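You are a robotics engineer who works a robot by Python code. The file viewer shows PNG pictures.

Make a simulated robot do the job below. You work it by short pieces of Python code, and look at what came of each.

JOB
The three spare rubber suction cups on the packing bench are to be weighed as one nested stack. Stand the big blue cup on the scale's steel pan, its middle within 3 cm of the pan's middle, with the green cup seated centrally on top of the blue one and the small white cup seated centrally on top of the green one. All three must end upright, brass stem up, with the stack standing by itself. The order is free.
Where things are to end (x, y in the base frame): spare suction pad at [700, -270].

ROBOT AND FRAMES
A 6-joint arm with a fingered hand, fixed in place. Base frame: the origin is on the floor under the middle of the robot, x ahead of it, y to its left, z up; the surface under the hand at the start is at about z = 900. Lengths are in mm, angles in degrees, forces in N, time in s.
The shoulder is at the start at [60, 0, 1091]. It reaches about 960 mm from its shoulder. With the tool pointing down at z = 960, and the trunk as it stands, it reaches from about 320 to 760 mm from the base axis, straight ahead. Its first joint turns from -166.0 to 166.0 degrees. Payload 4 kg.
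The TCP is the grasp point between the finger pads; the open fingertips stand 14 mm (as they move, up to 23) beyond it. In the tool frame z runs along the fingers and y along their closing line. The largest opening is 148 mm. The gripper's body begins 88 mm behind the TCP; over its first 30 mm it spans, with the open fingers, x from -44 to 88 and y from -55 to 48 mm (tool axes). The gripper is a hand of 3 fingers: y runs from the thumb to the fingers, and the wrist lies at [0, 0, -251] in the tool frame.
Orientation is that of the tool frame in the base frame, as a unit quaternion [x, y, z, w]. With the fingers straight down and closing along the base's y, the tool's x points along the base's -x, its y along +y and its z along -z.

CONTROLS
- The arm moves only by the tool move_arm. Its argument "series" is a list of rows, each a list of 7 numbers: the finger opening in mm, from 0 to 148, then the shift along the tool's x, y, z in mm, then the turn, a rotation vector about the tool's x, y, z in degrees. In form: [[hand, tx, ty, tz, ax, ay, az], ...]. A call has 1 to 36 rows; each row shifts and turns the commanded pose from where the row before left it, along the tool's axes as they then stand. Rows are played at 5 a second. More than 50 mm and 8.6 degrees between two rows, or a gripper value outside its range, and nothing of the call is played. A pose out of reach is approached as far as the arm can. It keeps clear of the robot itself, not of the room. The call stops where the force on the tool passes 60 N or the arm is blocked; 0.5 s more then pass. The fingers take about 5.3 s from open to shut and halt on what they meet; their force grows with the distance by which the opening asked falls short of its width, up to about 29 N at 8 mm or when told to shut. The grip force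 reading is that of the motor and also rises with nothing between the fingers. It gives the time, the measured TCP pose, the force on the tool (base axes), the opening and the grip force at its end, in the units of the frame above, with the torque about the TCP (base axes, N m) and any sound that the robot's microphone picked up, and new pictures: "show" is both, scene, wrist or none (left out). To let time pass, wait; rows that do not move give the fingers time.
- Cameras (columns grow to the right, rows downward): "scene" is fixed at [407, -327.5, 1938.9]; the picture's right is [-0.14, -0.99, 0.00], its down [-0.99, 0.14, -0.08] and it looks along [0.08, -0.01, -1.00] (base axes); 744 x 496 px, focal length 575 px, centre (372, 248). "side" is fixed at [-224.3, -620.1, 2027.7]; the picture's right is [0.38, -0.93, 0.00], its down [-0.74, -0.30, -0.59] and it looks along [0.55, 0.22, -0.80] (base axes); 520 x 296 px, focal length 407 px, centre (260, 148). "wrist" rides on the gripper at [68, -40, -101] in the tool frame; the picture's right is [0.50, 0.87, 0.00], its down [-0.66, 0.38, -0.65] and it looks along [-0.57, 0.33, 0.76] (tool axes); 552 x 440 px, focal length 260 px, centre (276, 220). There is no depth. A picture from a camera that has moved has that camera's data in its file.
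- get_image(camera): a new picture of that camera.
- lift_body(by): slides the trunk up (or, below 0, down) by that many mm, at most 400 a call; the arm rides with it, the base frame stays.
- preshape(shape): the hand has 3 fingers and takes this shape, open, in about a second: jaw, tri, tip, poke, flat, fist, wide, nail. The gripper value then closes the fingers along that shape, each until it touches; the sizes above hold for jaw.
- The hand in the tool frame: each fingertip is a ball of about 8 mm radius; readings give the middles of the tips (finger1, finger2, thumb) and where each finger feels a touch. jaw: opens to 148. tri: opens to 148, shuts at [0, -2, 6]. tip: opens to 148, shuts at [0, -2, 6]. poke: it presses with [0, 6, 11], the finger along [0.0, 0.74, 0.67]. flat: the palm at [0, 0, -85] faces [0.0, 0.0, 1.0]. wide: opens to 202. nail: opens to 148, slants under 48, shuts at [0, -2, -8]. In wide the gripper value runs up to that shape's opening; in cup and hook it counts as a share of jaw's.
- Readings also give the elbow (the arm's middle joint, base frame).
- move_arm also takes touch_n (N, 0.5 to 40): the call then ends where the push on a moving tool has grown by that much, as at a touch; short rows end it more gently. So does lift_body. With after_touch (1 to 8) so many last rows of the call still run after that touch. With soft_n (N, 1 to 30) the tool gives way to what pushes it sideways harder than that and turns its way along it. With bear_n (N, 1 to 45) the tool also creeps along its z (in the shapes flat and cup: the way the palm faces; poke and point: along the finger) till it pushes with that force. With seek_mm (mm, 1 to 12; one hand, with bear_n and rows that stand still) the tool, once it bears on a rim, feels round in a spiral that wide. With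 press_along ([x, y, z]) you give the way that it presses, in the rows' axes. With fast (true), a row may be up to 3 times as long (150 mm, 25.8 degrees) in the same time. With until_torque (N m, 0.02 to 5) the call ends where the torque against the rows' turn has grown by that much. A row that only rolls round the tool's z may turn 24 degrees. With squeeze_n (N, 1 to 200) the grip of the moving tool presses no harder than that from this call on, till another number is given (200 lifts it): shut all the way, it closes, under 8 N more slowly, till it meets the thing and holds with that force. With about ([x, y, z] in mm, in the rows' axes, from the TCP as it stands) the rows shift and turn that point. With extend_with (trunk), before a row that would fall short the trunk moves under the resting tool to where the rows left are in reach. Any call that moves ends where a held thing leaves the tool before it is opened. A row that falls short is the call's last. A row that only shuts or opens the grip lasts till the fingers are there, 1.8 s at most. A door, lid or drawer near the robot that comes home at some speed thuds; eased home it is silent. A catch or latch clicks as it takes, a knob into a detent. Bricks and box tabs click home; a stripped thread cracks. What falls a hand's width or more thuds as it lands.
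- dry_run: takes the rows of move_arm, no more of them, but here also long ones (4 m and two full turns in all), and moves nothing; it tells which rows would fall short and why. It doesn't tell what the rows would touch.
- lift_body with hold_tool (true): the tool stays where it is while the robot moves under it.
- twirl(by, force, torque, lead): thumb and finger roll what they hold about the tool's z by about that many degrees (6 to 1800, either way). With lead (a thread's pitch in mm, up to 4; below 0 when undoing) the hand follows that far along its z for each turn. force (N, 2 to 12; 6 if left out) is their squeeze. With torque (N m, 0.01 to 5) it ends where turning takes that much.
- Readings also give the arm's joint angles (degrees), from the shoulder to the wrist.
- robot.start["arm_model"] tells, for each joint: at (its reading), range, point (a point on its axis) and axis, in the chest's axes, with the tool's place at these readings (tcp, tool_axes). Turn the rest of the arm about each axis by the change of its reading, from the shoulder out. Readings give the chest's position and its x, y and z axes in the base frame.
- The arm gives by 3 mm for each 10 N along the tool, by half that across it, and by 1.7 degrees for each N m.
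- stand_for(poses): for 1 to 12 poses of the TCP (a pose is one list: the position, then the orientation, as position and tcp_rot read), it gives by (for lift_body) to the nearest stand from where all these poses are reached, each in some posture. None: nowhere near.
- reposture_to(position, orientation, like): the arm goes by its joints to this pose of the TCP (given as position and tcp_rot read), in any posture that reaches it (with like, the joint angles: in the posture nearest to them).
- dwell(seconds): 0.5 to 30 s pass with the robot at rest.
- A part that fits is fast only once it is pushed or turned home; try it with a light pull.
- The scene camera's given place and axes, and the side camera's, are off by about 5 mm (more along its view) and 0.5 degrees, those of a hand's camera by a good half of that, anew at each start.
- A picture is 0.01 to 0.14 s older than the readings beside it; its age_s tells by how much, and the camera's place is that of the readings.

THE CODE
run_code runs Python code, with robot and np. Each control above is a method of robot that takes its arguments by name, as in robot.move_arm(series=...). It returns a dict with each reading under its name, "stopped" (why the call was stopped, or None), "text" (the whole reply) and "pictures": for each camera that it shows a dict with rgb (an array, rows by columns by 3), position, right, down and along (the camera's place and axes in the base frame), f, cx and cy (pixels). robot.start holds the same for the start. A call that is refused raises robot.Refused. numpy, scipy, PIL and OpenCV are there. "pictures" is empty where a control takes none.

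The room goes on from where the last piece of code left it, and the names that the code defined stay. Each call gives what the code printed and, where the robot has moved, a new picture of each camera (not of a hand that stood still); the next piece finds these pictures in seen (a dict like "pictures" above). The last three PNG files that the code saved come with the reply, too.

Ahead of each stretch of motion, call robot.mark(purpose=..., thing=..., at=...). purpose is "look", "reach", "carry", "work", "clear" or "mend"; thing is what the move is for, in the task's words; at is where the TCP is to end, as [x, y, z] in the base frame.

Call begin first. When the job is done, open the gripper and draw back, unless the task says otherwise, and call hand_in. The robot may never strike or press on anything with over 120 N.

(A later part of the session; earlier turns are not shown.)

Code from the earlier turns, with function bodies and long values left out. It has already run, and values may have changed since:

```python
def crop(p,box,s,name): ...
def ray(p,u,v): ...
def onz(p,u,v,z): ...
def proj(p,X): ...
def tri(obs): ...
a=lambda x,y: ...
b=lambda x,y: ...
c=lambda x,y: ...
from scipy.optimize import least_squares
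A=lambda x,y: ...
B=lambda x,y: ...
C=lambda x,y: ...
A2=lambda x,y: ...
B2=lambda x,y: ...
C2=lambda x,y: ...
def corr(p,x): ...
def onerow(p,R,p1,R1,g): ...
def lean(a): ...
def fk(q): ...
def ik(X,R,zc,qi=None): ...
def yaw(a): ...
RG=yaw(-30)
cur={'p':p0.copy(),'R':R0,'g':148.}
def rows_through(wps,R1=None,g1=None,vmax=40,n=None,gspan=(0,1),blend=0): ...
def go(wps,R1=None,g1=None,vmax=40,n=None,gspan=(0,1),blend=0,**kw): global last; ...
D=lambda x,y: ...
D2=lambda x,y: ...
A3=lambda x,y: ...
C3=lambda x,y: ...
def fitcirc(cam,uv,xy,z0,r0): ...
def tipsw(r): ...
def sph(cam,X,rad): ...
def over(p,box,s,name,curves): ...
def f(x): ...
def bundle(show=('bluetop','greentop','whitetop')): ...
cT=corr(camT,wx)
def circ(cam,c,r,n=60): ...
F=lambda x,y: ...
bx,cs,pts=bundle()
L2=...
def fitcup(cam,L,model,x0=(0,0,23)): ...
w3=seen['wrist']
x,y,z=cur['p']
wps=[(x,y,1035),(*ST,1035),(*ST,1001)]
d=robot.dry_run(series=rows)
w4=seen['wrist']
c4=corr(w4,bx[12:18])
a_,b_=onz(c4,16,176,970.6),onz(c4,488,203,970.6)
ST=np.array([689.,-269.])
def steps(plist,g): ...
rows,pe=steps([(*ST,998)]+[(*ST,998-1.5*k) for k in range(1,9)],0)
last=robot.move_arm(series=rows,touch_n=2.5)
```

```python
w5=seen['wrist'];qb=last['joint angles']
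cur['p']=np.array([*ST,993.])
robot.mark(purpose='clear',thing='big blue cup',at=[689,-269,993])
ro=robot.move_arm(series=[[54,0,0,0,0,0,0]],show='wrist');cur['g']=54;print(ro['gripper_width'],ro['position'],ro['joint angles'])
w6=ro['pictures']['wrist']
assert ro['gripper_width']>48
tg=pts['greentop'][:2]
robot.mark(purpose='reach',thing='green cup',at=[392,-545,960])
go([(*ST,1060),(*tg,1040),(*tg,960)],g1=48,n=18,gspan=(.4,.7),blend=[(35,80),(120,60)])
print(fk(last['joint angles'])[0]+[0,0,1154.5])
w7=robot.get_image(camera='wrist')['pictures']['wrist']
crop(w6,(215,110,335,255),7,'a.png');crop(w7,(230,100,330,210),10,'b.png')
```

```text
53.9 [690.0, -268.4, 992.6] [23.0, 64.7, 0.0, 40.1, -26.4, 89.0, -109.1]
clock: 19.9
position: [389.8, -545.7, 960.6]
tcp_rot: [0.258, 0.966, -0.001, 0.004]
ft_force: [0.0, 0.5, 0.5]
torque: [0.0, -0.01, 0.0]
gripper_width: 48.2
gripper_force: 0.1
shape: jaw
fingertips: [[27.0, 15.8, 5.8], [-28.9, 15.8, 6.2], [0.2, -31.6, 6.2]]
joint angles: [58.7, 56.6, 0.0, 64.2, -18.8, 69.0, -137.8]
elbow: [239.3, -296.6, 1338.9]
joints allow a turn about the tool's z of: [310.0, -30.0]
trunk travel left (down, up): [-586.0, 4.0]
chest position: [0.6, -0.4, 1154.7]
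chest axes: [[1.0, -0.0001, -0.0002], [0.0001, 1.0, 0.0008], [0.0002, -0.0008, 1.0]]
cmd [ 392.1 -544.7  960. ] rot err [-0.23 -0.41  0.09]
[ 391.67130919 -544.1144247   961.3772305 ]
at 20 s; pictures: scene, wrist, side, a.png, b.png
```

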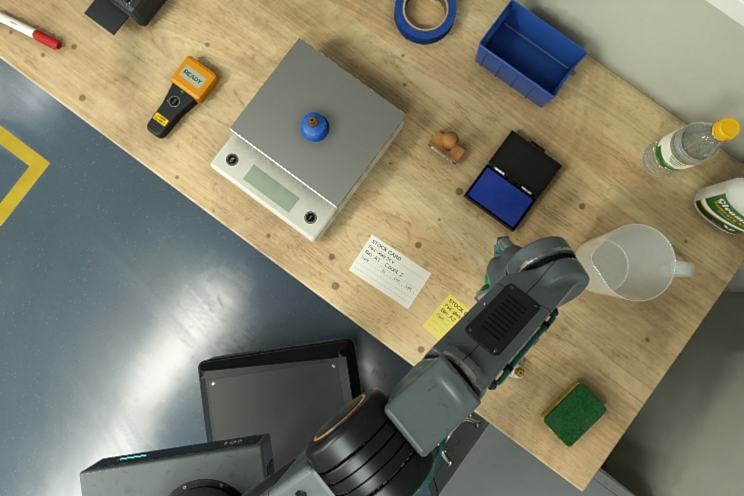

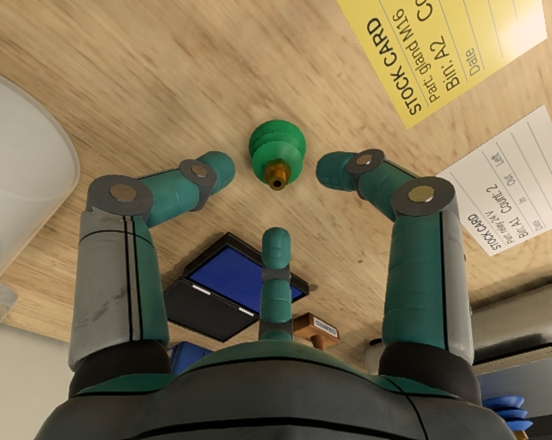

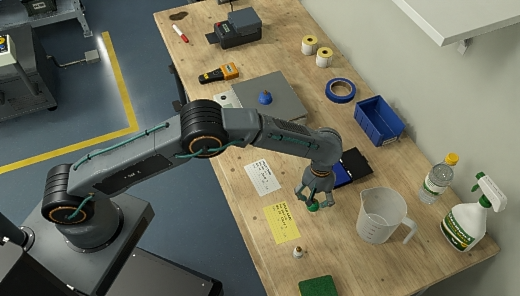

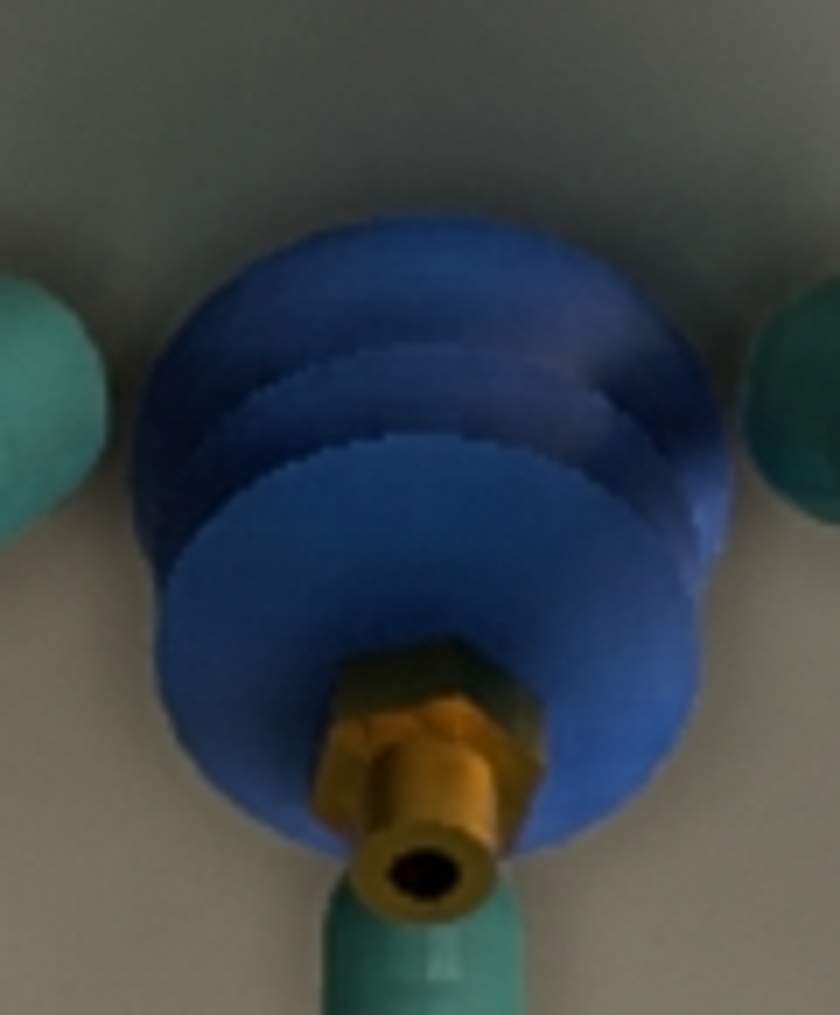

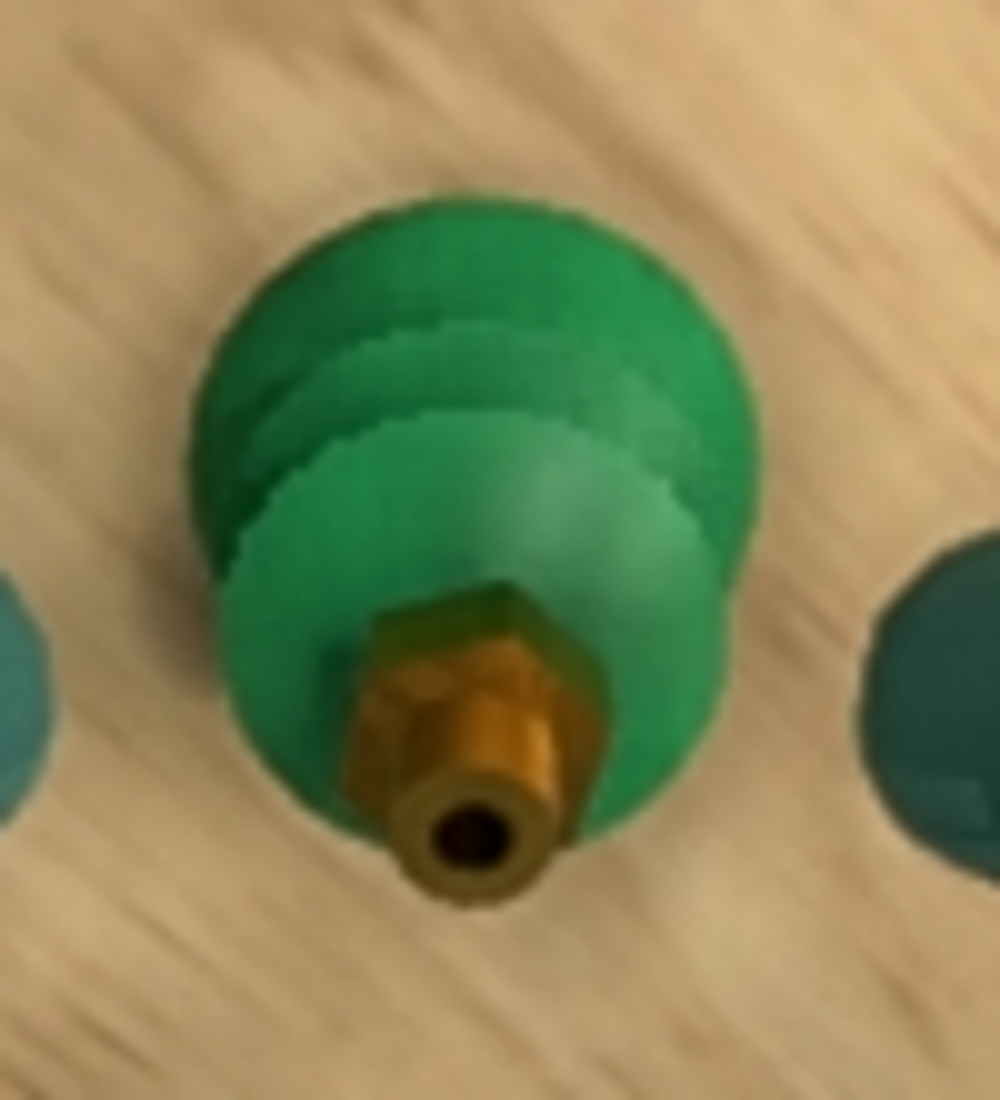

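```python
def fitfree(cam,L,rl=None,zb=None):
    ks=list(L)
    def f(x):
        r=[]
        for i,k in enumerate(ks):
            r+=[np.linalg.norm(onz(cam,u,v,x[2+2*i])[:2]-x[:2])-x[3+2*i] for u,v in L[k]]
        r.append((x[3]-rl)*10 if rl else (x[2]-zb)*10)
        return r
    s=least_squares(f,[0,0]+[v for i in range(len(ks)) for v in (40-10*i,18)]);x=s.x
    print('xy tool',x[:2].round(2),'base',RG.apply([*x[:2],0])[:2].round(2),'depth',x[2].round(1),{k:(float((x[2]-x[2+2*i]).round(1)),float(x[3+2*i].round(1))) for i,k in enumerate(ks)},'rms',np.sqrt(np.mean(s.fun**2)).round(2));return x
def px(L,o,s): return {k:[(o[0]+x/s,o[1]+y/s) for x,y in v] for k,v in L.items()}
fitfree(cT,px(L2,(215,100),8),rl=25)
L6=px(dict(lip=[(432,212),(130,470),(733,470),(225,295),(640,293),(145,560),(722,555)],mid=[(430,342),(250,398),(610,398),(698,560)],top=[(428,432),(155,650),(700,650),(225,533),(630,530),(240,805),(620,805),(330,848)],stem=[(350,873),(497,873),(423,823),(423,925)]),(215,110),7)
xb=fitfree(cT,L6,rl=25)
L7=px(dict(lip=[(475,194),(188,460),(762,460),(275,275),(678,275),(205,560),(745,565)],mid=[(478,320),(310,375),(650,385),(245,450)],top=[(475,408),(216,625),(731,625),(295,470),(660,475),(290,795),(660,795),(380,848)],stem=[(387,838),(558,838),(472,772),(472,908)]),(230,100),10)
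xg=fitfree(cT,L7,rl=20);fitfree(cT,L7,zb=xb[2]+39)
crop(w7,(470,380,552,440),12,'a.png')
```

```text
xy tool [ 0.73 -0.77] base [-1.01 -0.3 ] depth 25.5 {'lip': (0.0, 25.0), 'mid': (13.8, 22.1), 'top': (23.0, 19.8), 'stem': (43.8, 4.6)} rms 0.32
xy tool [-0.53  0.79] base [0.85 0.42] depth 21.4 {'lip': (0.0, 25.0), 'mid': (11.3, 20.9), 'top': (23.0, 19.5), 'stem': (129.2, 82.3)} rms 0.35
xy tool [1.15 0.58] base [-0.71  1.08] depth 62.0 {'lip': (0.0, 20.0), 'mid': (12.5, 16.9), 'top': (23.1, 16.1), 'stem': (45.1, 4.7)} rms 0.14
xy tool [1.82 0.19] base [-1.48  1.07] depth 60.4 {'lip': (0.0, 19.8), 'mid': (12.4, 16.7), 'top': (22.9, 15.9), 'stem': (44.6, 4.6)} rms 0.14
at 20 s; pictures: a.png
```

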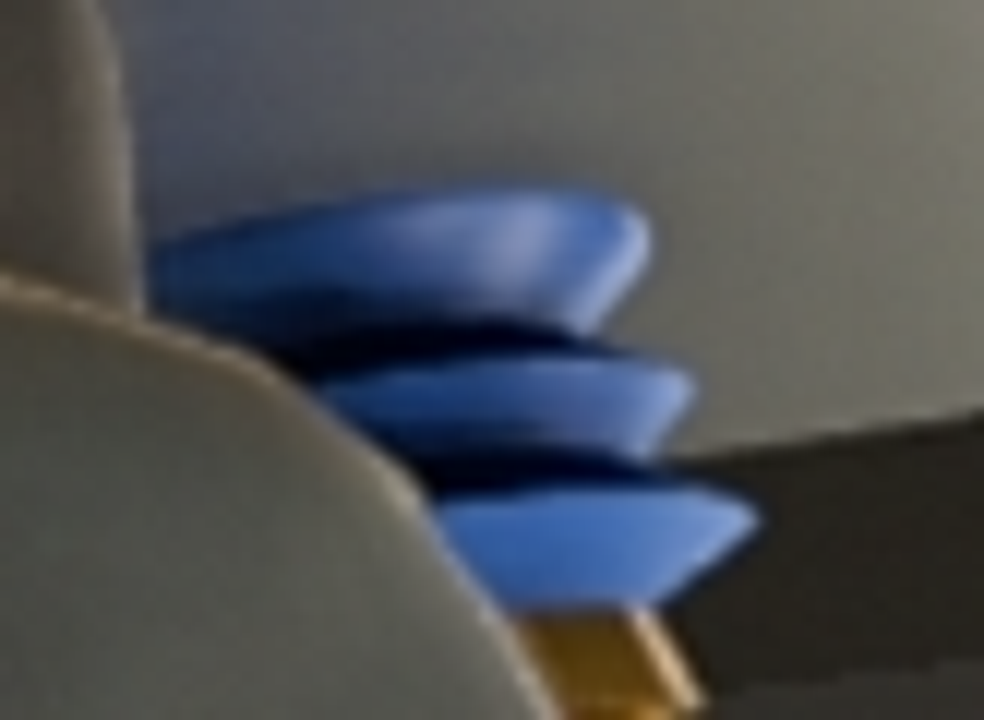

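```python
tg3=np.r_[cur['p'][:2]+[-1.0,1.0],921.5]
robot.mark(purpose='reach',thing='green cup',at=[round(v) for v in tg3])
rows,end=rows_through([tg3],None,44,n=5)
last=robot.move_arm(series=rows+[[44,0,0,0,0,0,0]]+[[0,0,0,0,0,0,0]]*2,squeeze_n=8);cur.update(end);cur['g']=0
print(last['text']);print(fk(last['joint angles'])[0]+[0,0,1154.5])
w8=robot.get_image(camera='wrist')['pictures']['wrist'];crop(w8,(215,110,335,255),7,'a.png')
```

```text
clock: 22.6
position: [388.4, -543.8, 923.5]
tcp_rot: [0.258, 0.966, -0.001, 0.004]
ft_force: [0.7, 0.0, -1.2]
mean force: [0.04, -0.06, 0.12]
torque: [0.0, 0.01, 0.0]
gripper_width: 30.1
gripper_force: 8.3
shape: jaw
fingertips: [[20.0, 11.9, 5.5], [-18.8, 10.8, 5.1], [0.6, -21.3, 5.8]]
touch: [[14.9, 9.4, 5.8], [-15.0, 8.2, 6.1], [-0.9, -15.0, 7.2]]
joint angles: [58.8, 59.3, 0.0, 65.6, -17.2, 64.0, -136.2]
elbow: [243.1, -302.9, 1319.2]
joints allow a turn about the tool's z of: [310.0, -30.0]
trunk travel left (down, up): [-586.0, 4.0]
chest position: [0.6, -0.4, 1154.7]
chest axes: [[1.0, 0.0, -0.0002], [0.0, 1.0, 0.0008], [0.0002, -0.0008, 1.0]]
[ 389.88538419 -543.47004823  924.5751106 ]
at 23 s; pictures: scene, wrist, side, a.png
```

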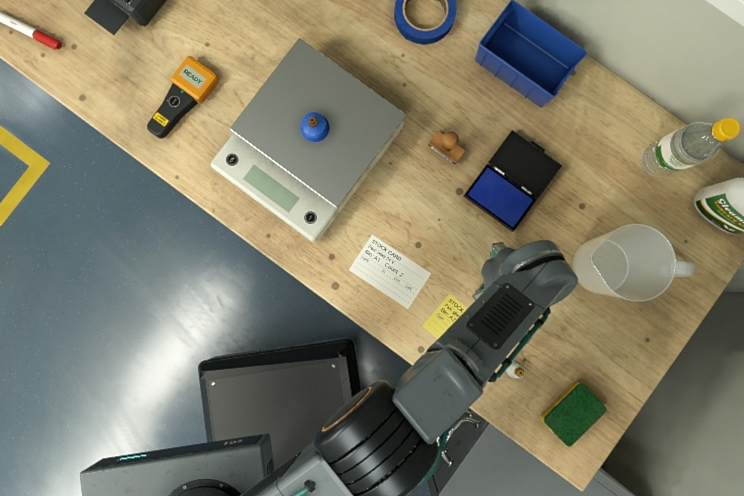

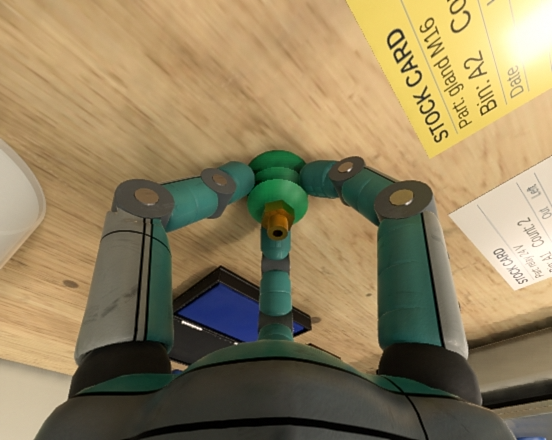

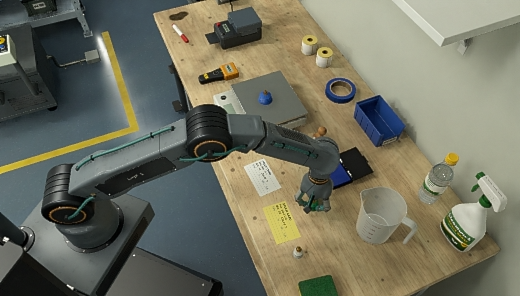

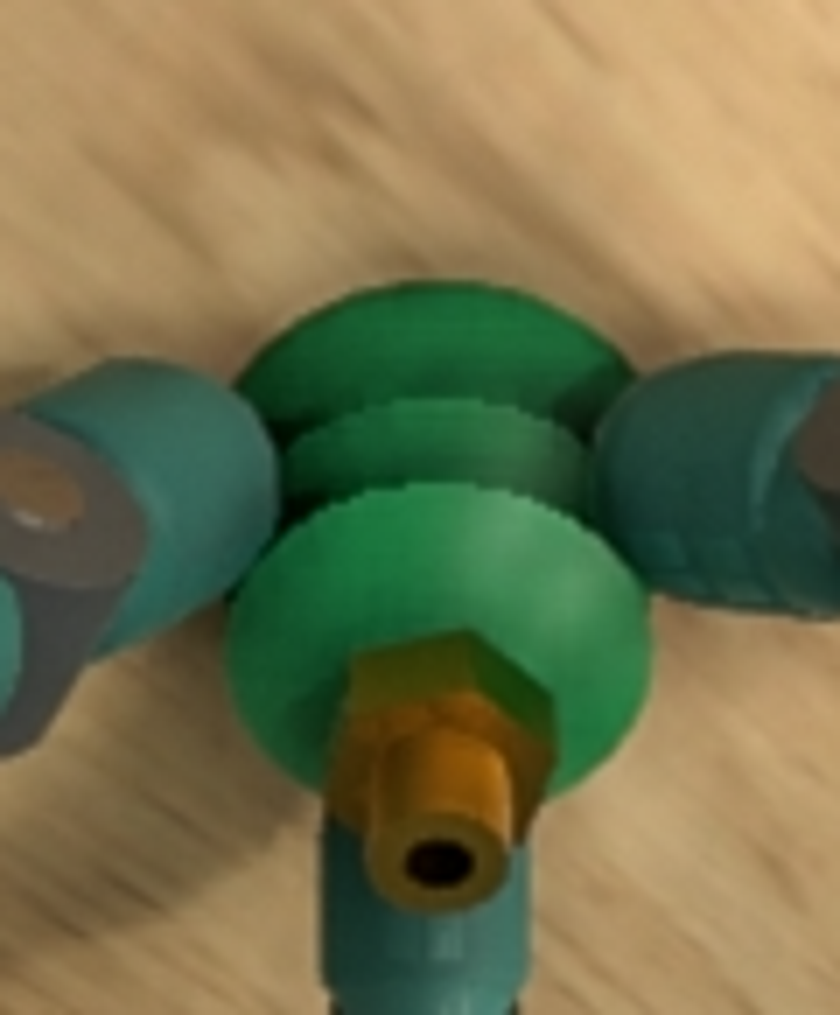

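```python
robot.mark(purpose='carry',thing='green cup',at=[689,-269,1020])
x,y,z=cur['p']
T=ST+[0.3,-0.8]
wps=[(x,y,1075),(*T,1082),(*T,1048)]
rows,_=rows_through(wps,n=20,blend=[(120,130),(90,30)])
d=robot.dry_run(series=rows);print(d['text'])
if 'every row' in d['text']: go(wps,n=20,blend=[(120,130),(90,30)])
print(fk(last['joint angles'])[0]+[0,0,1154.5])
w9=robot.get_image(camera='wrist')['pictures']['wrist'];crop(w9,(215,80,335,255),7,'a.png')
```

```text
every row is in reach
fingertips at the last pose, as now bent (base frame): [[678.0, -249.0, 1043.0], [712.0, -269.0, 1043.0], [679.0, -289.0, 1042.0]]
clock: 27.4
position: [689.6, -268.3, 1049.3]
tcp_rot: [0.258, 0.966, -0.001, 0.004]
ft_force: [0.1, 0.2, -0.2]
torque: [0.0, 0.02, 0.02]
gripper_width: 30.1
gripper_force: 8.0
shape: jaw
fingertips: [[20.2, 10.9, 6.1], [-18.8, 10.8, 5.1], [0.6, -21.3, 5.8]]
touch: [[14.7, 8.0, 5.9], [-15.1, 8.9, 5.7], [0.2, -15.8, 7.1]]
joint angles: [23.1, 63.7, 0.0, 32.0, -31.4, 100.9, -114.2]
elbow: [399.3, -146.3, 1294.9]
joints allow a turn about the tool's z of: [280.0, -50.0]
trunk travel left (down, up): [-586.0, 4.0]
chest position: [0.5, 0.0, 1154.5]
chest axes: [[1.0, 0.0, -0.0009], [0.0, 1.0, 0.0002], [0.0009, -0.0002, 1.0]]
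cmd [ 689.3 -269.8 1048. ] rot err [-0.23 -0.41  0.09]
[ 689.35132104 -269.33800284 1050.76219333]
at 27 s; pictures: scene, wrist, side, a.png
```

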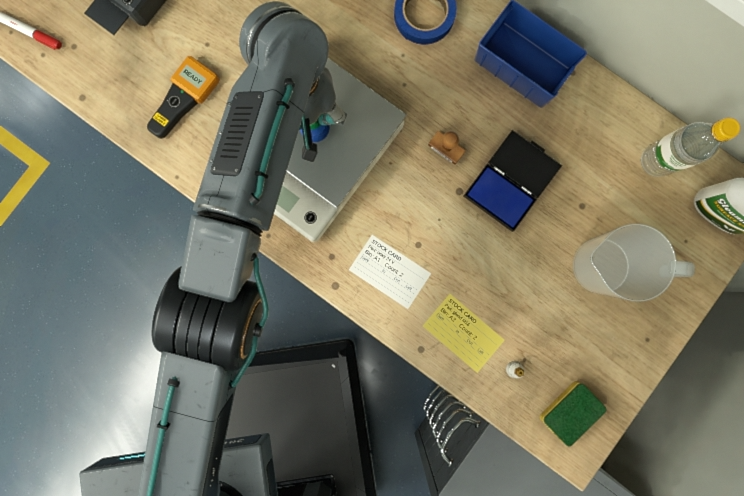

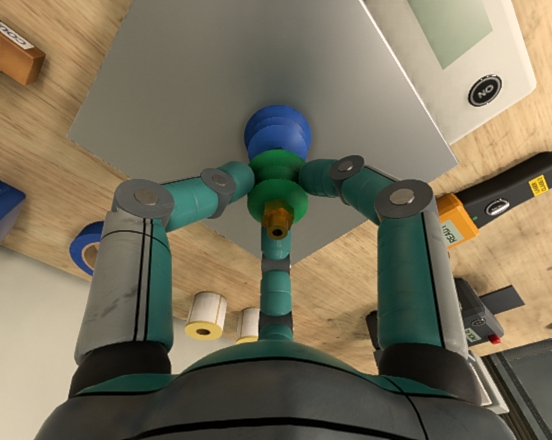

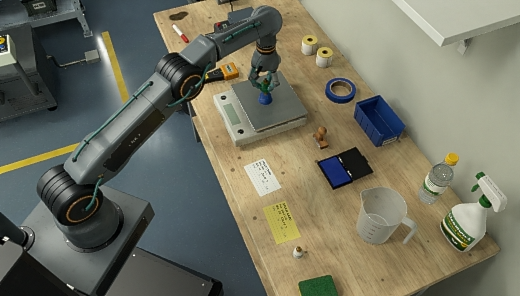

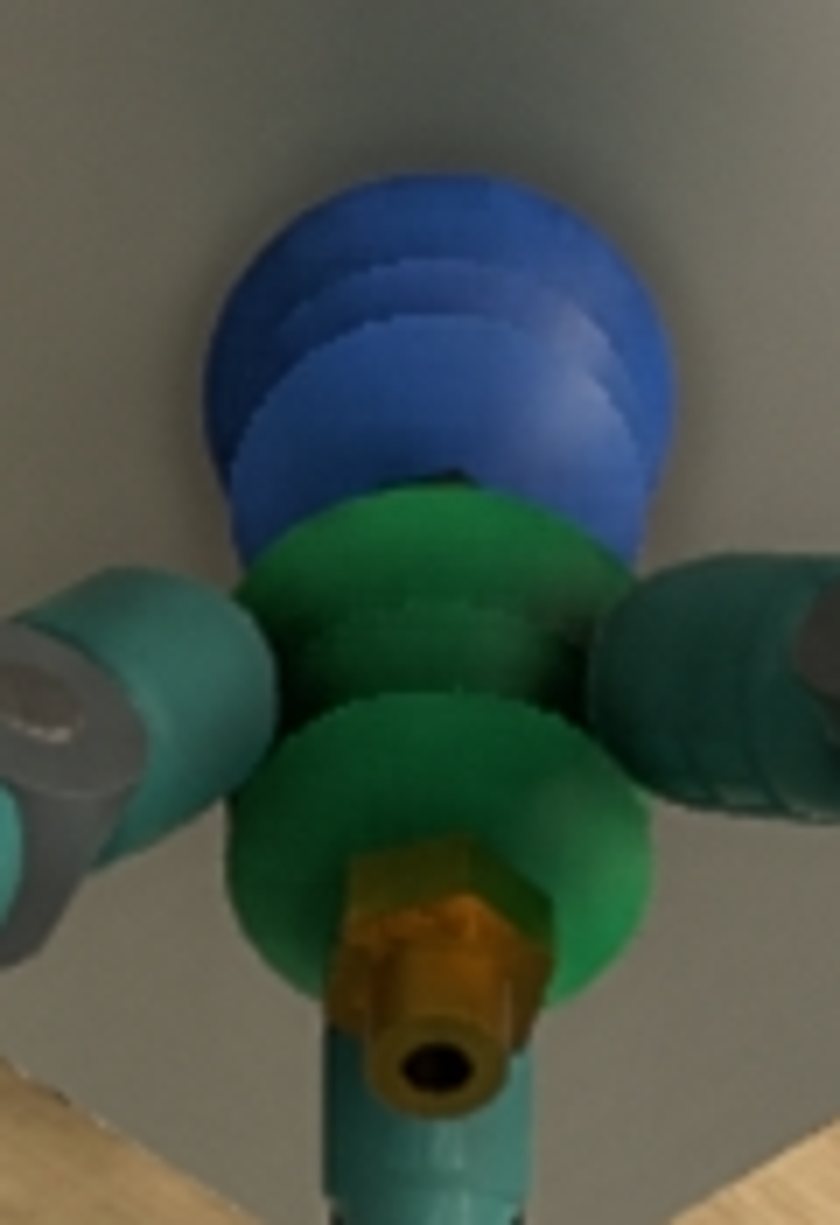

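```python
blue=[(0,25),(12.4,21.1),(23.1,20.1),(45,4.7)];green=[(0,20),(12.4,16.9),(23.1,16.1),(45,4.7)]
Lb=px(dict(lip=[(440,173),(203,400),(677,400),(275,243),(608,243),(213,475),(665,478)],mid=[(440,259),(300,312),(580,308)],top=[(440,313),(231,500),(648,500),(290,372),(590,372),(243,572),(638,568)]),(215,80),7)
Lg=px(dict(lip=[(440,486),(240,585),(638,582),(320,518),(560,518)],mid=[(440,604)],top=[(438,691),(224,860),(652,860),(290,738),(588,738),(280,975),(600,972)],stem=[(365,1068),(509,1068),(437,1018),(437,1120)]),(215,80),7)
for L,m in((Lb,blue),(Lg,green),(L6,blue),(L7,green)):
    x=fitcup(cT,list(L.values()),m);print('   base',RG.apply([*x[:2],0]).round(2))
```

```text
[ 1.   1.1 77. ] rms 0.14 sig [0.2 0.1 0.5]
   base [-0.28  1.45  0.  ]
[-1.7  2.1 25.3] rms 0.15 sig [0.2 0.1 0.3]
   base [2.56 0.98 0.  ]
[-1.2  1.1 22.9] rms 0.48 sig [0.1 0.1 0.2]
   base [1.6  0.34 0.  ]
[ 1.1  0.6 62. ] rms 0.14 sig [0.2 0.1 0.4]
   base [-0.69  1.08  0.  ]
at 27 s; pictures: none, as the robot has not moved
```

```python
T=T+[-0.5,0.3]
robot.mark(purpose='carry',thing='green cup',at=[689,-270,1017])
rows,pe=steps([(*T,1044),(*T,1040)]+[(*T,1040-2*k) for k in range(1,15)],0)
last=robot.move_arm(series=rows,touch_n=2.0);print(last['text'])
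print(fk(last['joint angles'])[0]+[0,0,1154.5])
w10=robot.get_image(camera='wrist')['pictures']['wrist'];crop(w10,(215,80,335,255),7,'a.png')
crop(robot.get_image(camera='side')['pictures']['side'],(240,65,290,115),16,'b.png')
```

```text
clock: 31.0
position: [688.8, -270.2, 1019.6]
tcp_rot: [0.258, 0.966, -0.001, 0.004]
ft_force: [0.3, 0.6, 2.1]
torque: [0.01, 0.0, -0.02]
gripper_width: 30.3
gripper_force: 8.4
shape: jaw
fingertips: [[20.6, 10.7, 4.7], [-18.6, 11.6, 5.5], [0.6, -21.3, 5.8]]
touch: [[14.4, 7.1, 6.0], [-15.4, 7.3, 5.5], [-0.9, -16.5, 7.4]]
joint angles: [23.2, 63.6, 0.0, 37.6, -28.2, 93.6, -111.2]
elbow: [397.1, -144.6, 1294.5]
joints allow a turn about the tool's z of: [280.0, -60.0]
trunk travel left (down, up): [-586.0, 4.0]
chest position: [0.4, 0.0, 1154.5]
chest axes: [[1.0, 0.0, -0.0008], [0.0, 1.0, 0.0002], [0.0008, -0.0002, 1.0]]
stopped in row 15: the force on the tool changed by as much as was asked; the commanded pose now lies on the row's line, as far along as the tool got
[ 687.94885038 -269.84184431 1021.27631612]
at 31 s; pictures: scene, wrist, side, a.png, b.png
```

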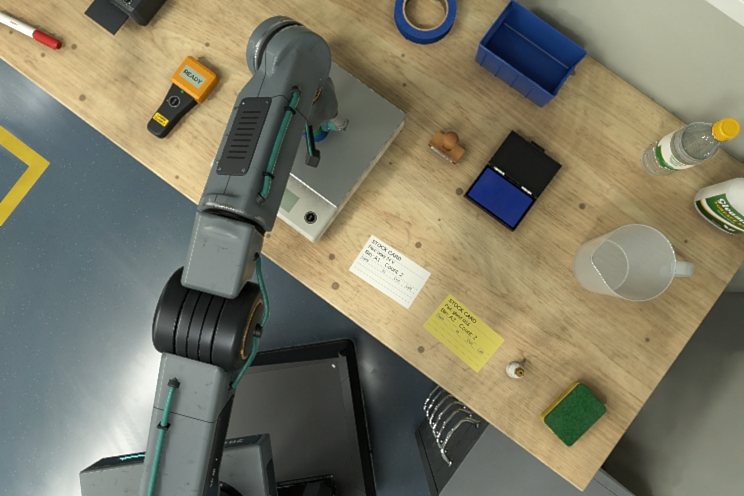

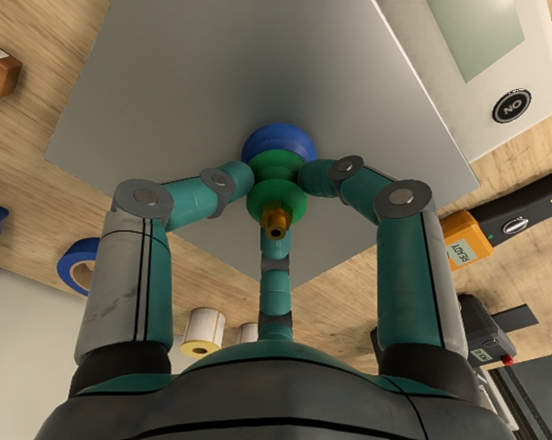

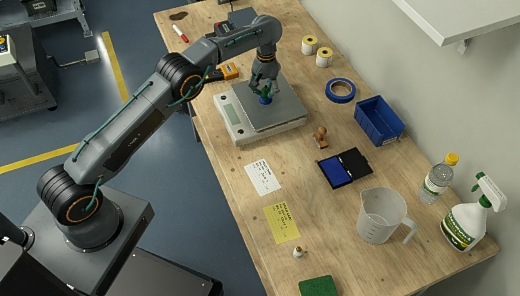

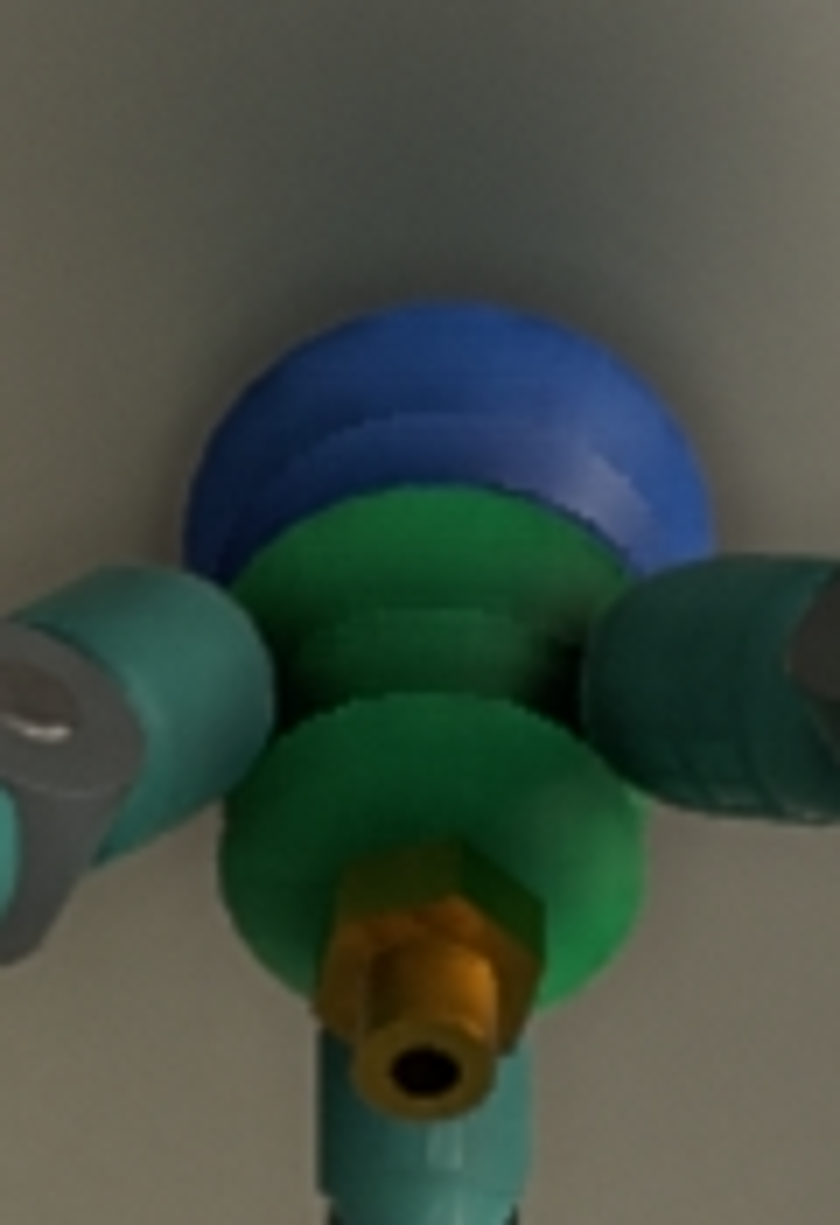

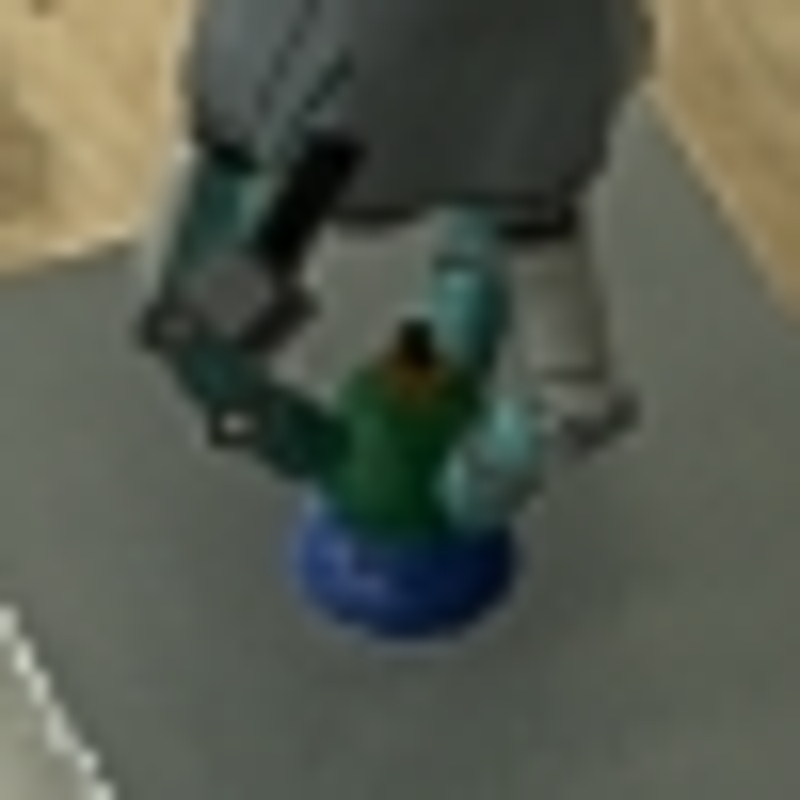

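```python
Lb=px(dict(lip=[(448,299),(183,545),(714,540),(260,380),(635,378),(205,455),(692,455)],mid=[(448,410),(310,450),(590,452)]),(215,80),7)
Lg=px(dict(lip=[(436,484),(235,585),(630,580),(320,515),(555,517)],mid=[(436,606)],top=[(434,691),(218,860),(646,860),(285,738),(582,740),(274,975),(594,972)],stem=[(353,1072),(497,1072),(425,1022),(425,1123)]),(215,80),7)
xb=fitcup(cT,list(Lb.values()),blue);print(RG.apply([*xb[:2],0]).round(2))
xg=fitcup(cT,list(Lg.values()),green);print(RG.apply([*xg[:2],0]).round(2))
im=np.mean([robot.get_image(camera='wrist')['pictures']['wrist']['rgb'] for _ in range(3)],0)
wb=dict(w10);wb['rgb']=np.clip((im/255)**.6*300,0,255)
crop(wb,(230,115,325,245),9,'a.png')
```

```text
[-0.6  2.8 48.8] rms 0.21 sig [0.3 0.2 0.8]
[1.94 2.09 0.  ]
[-1.8  1.6 24.9] rms 0.23 sig [0.2 0.1 0.3]
[2.35 0.44 0.  ]
at 31 s; pictures: a.png
```

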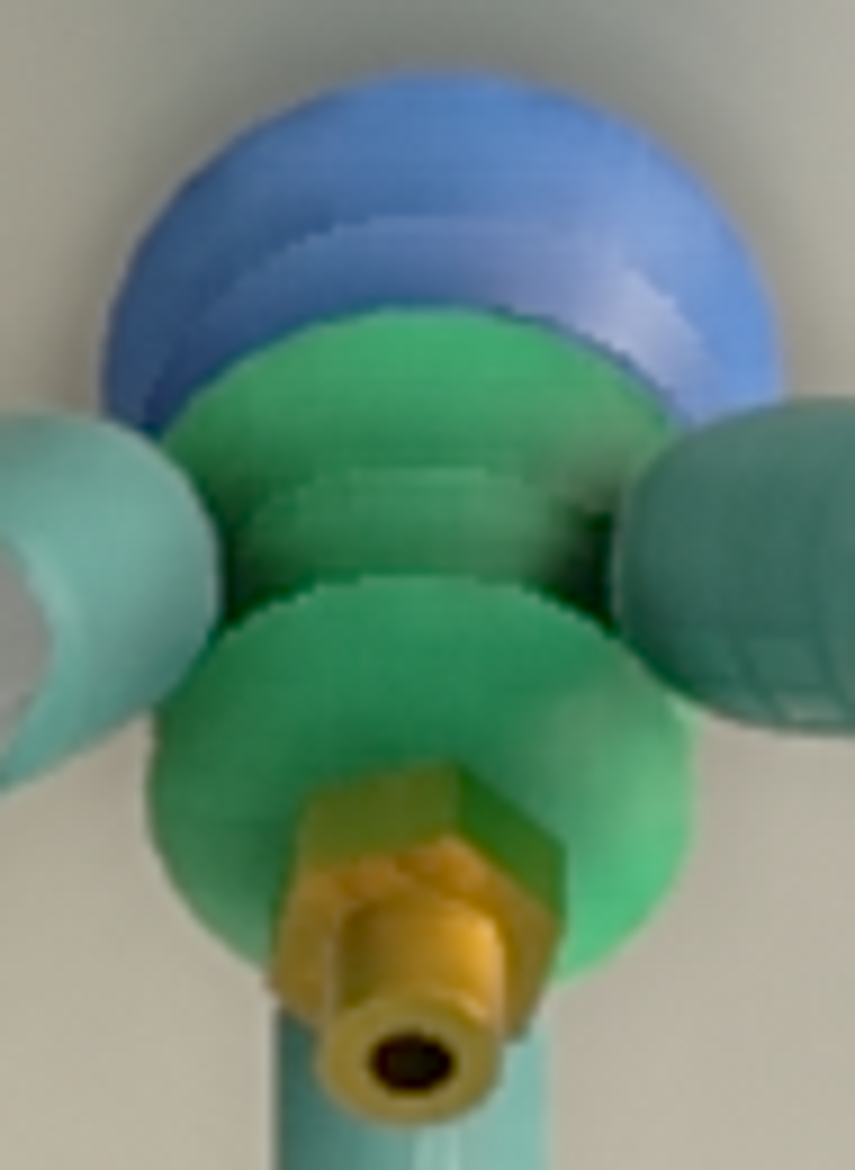

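```python
cur['p']=np.array([*T,1019.2])
T=T+[0.2,1.3]
robot.mark(purpose='carry',thing='green cup',at=[689,-268,1019])
rows,pe=steps([(*T,1019.0)],0);cur['p']=pe
r=robot.move_arm(series=rows,show='wrist');print(r['position'],r['ft_force'],r['joint angles']);crop(r['pictures']['wrist'],(215,80,335,255),7,'a.png')
robot.mark(purpose='clear',thing='green cup',at=[689,-268,1019])
last=robot.move_arm(series=[[50,0,0,0,0,0,0]]);cur['g']=50;print(last['text'])
print(fk(last['joint angles'])[0]+[0,0,1154.5])
w11=robot.get_image(camera='wrist')['pictures']['wrist'];crop(w11,(215,80,335,255),7,'b.png')
```

```text
[689.5, -268.7, 1020.0] [0.2, -0.5, 0.3] [23.1, 63.4, 0.0, 38.0, -28.1, 93.4, -111.0]
clock: 32.8
position: [689.5, -268.4, 1019.8]
tcp_rot: [0.258, 0.966, -0.001, 0.004]
ft_force: [0.1, -0.1, -0.5]
mean force: [0.08, -0.01, 0.19]
torque: [0.01, 0.0, -0.03]
gripper_width: 50.0
gripper_force: 0.0
shape: jaw
fingertips: [[27.7, 16.2, 6.2], [-29.0, 16.8, 6.5], [0.2, -33.9, 6.5]]
joint angles: [23.1, 63.4, 0.0, 38.0, -28.1, 93.4, -111.0]
elbow: [398.3, -144.6, 1296.0]
joints allow a turn about the tool's z of: [280.0, -60.0]
trunk travel left (down, up): [-586.0, 4.0]
chest position: [0.5, 0.0, 1154.5]
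chest axes: [[1.0, 0.0, -0.0009], [0.0, 1.0, 0.0002], [0.0009, -0.0002, 1.0]]
[ 687.72650211 -268.37108598 1021.46471104]
at 33 s; pictures: scene, wrist, side, a.png, b.png
```

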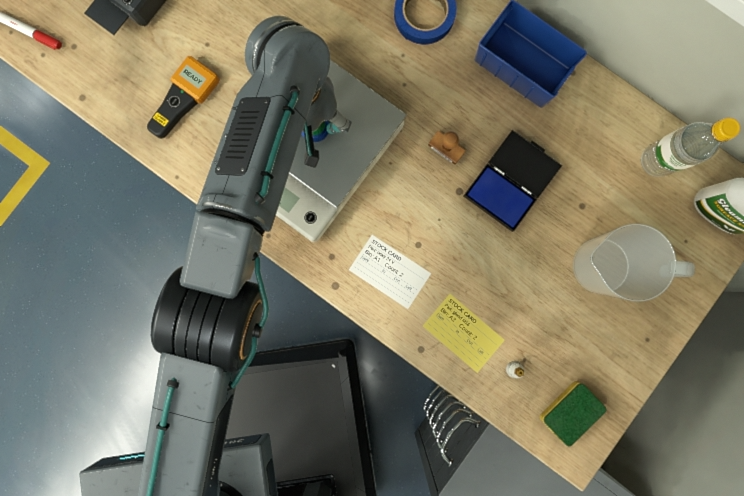

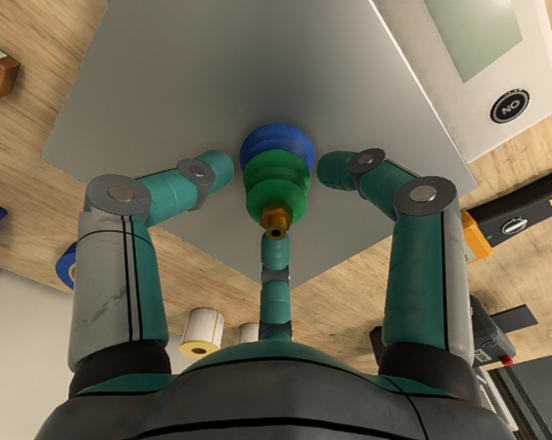

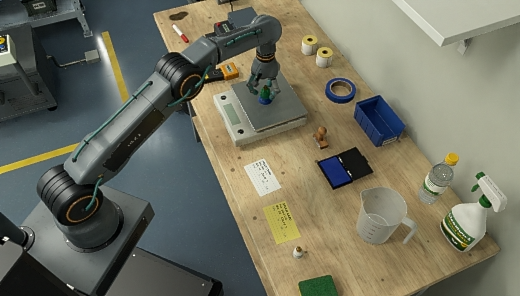

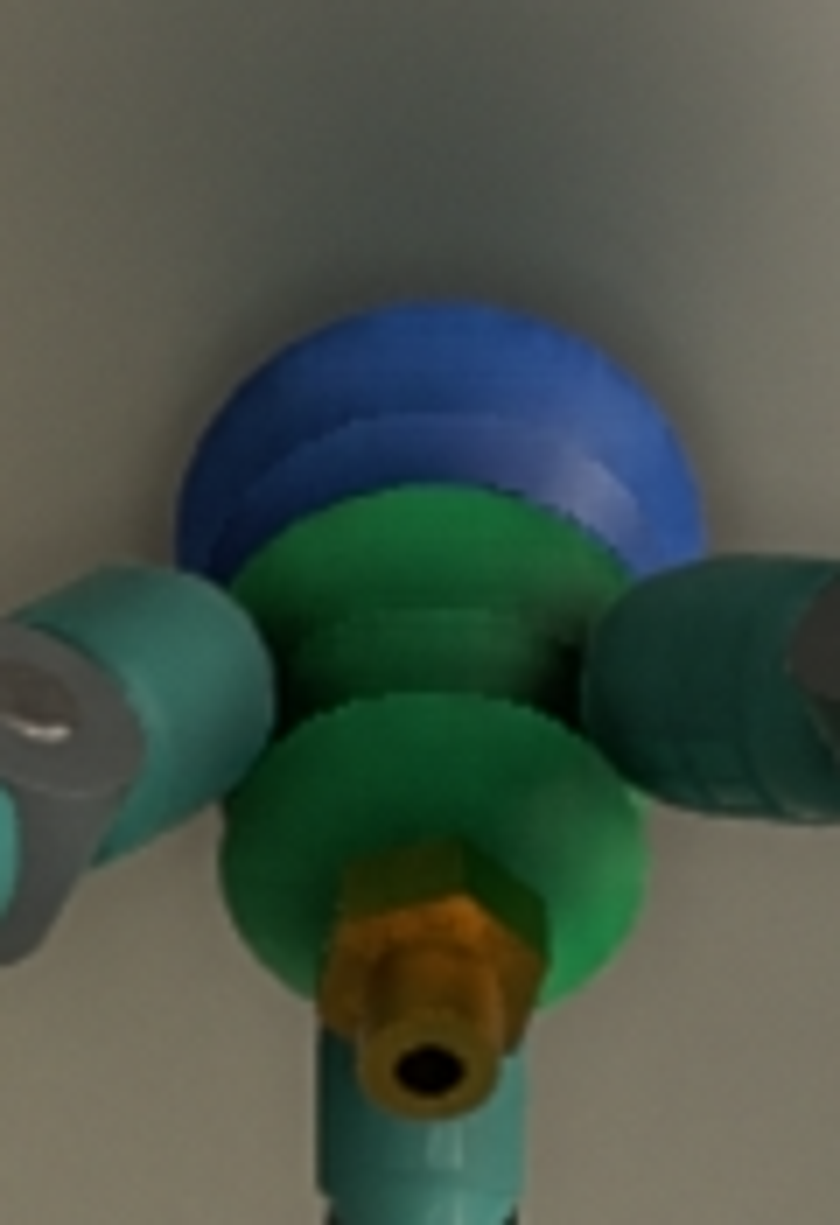

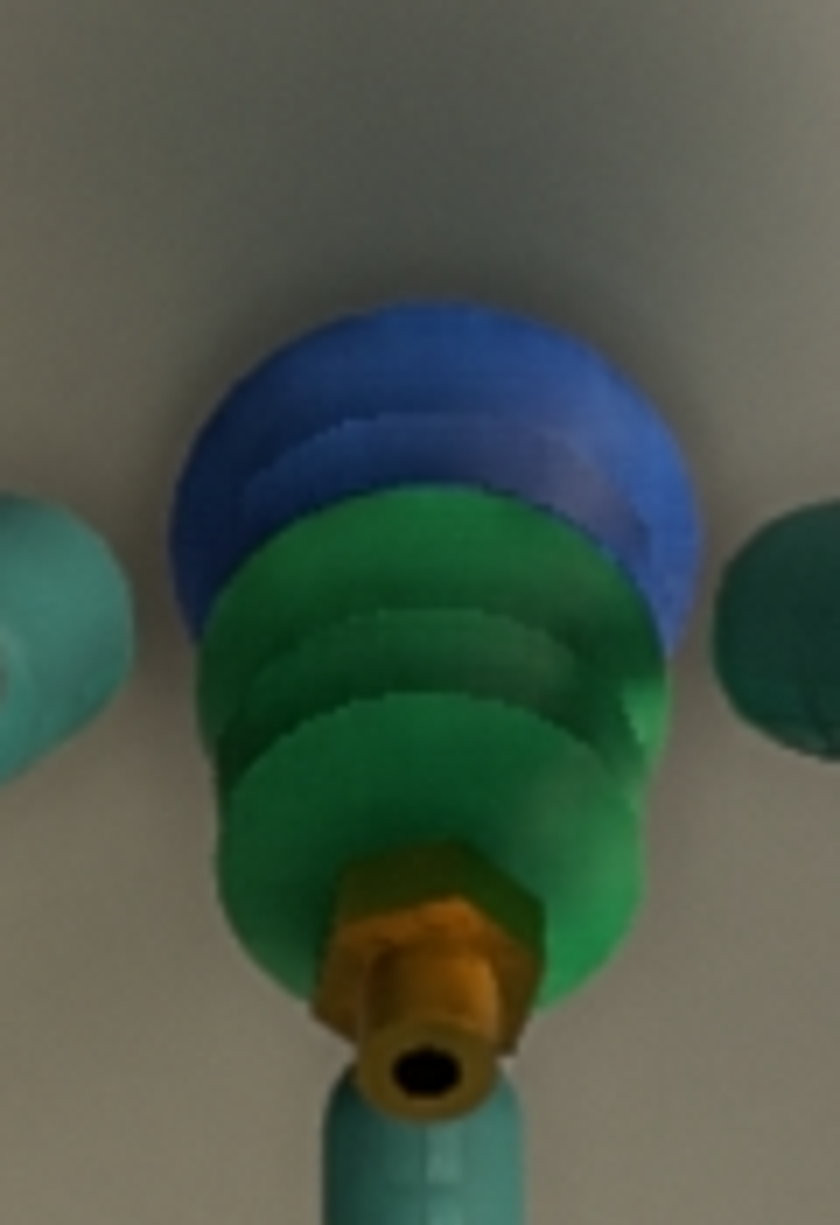

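```python
tw=pts['whitetop'][:2]+[-0.8,1.0]
robot.mark(purpose='reach',thing='small white cup',at=[228,-551,955])
wps=[(*T,1087),(*tw,1050),(*tw,955)];kw=dict(g1=42,n=22,gspan=(.4,.7),blend=[(30,80),(150,70)])
rows,_=rows_through(wps,**kw);d=robot.dry_run(series=rows);print(d['text'])
if 'every row' in d['text']: go(wps,**kw)
print(fk(last['joint angles'])[0]+[0,0,1154.5])
w12=robot.get_image(camera='wrist')['pictures']['wrist'];crop(w12,(230,105,330,215),10,'a.png')
crop(robot.get_image(camera='scene')['pictures']['scene'],(290,100,340,150),16,'b.png')
```

```text
every row is in reach
fingertips at the last pose, as now bent (base frame): [[212.0, -523.0, 950.0], [261.0, -551.0, 950.0], [211.0, -580.0, 950.0]]
clock: 38.3
position: [228.0, -551.3, 955.6]
tcp_rot: [0.258, 0.966, -0.001, 0.005]
ft_force: [0.0, 0.6, 0.2]
torque: [-0.01, 0.01, 0.01]
gripper_width: 40.9
gripper_force: 0.1
shape: jaw
fingertips: [[24.6, 14.6, 5.7], [-24.6, 15.5, 6.5], [-0.4, -29.3, 5.7]]
joint angles: [73.1, 48.1, 0.0, 84.1, -14.4, 55.3, -148.0]
elbow: [148.9, -302.9, 1390.6]
joints allow a turn about the tool's z of: [320.0, -20.0]
trunk travel left (down, up): [-586.0, 4.0]
chest position: [0.3, -1.4, 1154.1]
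chest axes: [[1.0, 0.0, 0.0002], [0.0, 1.0, 0.0008], [-0.0002, -0.0008, 1.0]]
cmd [ 227.6 -551.3  955. ] rot err [-0.26 -0.52  0.09]
[ 228.1487904  -549.97419053  956.56276848]
at 38 s; pictures: scene, wrist, side, a.png, b.png
```

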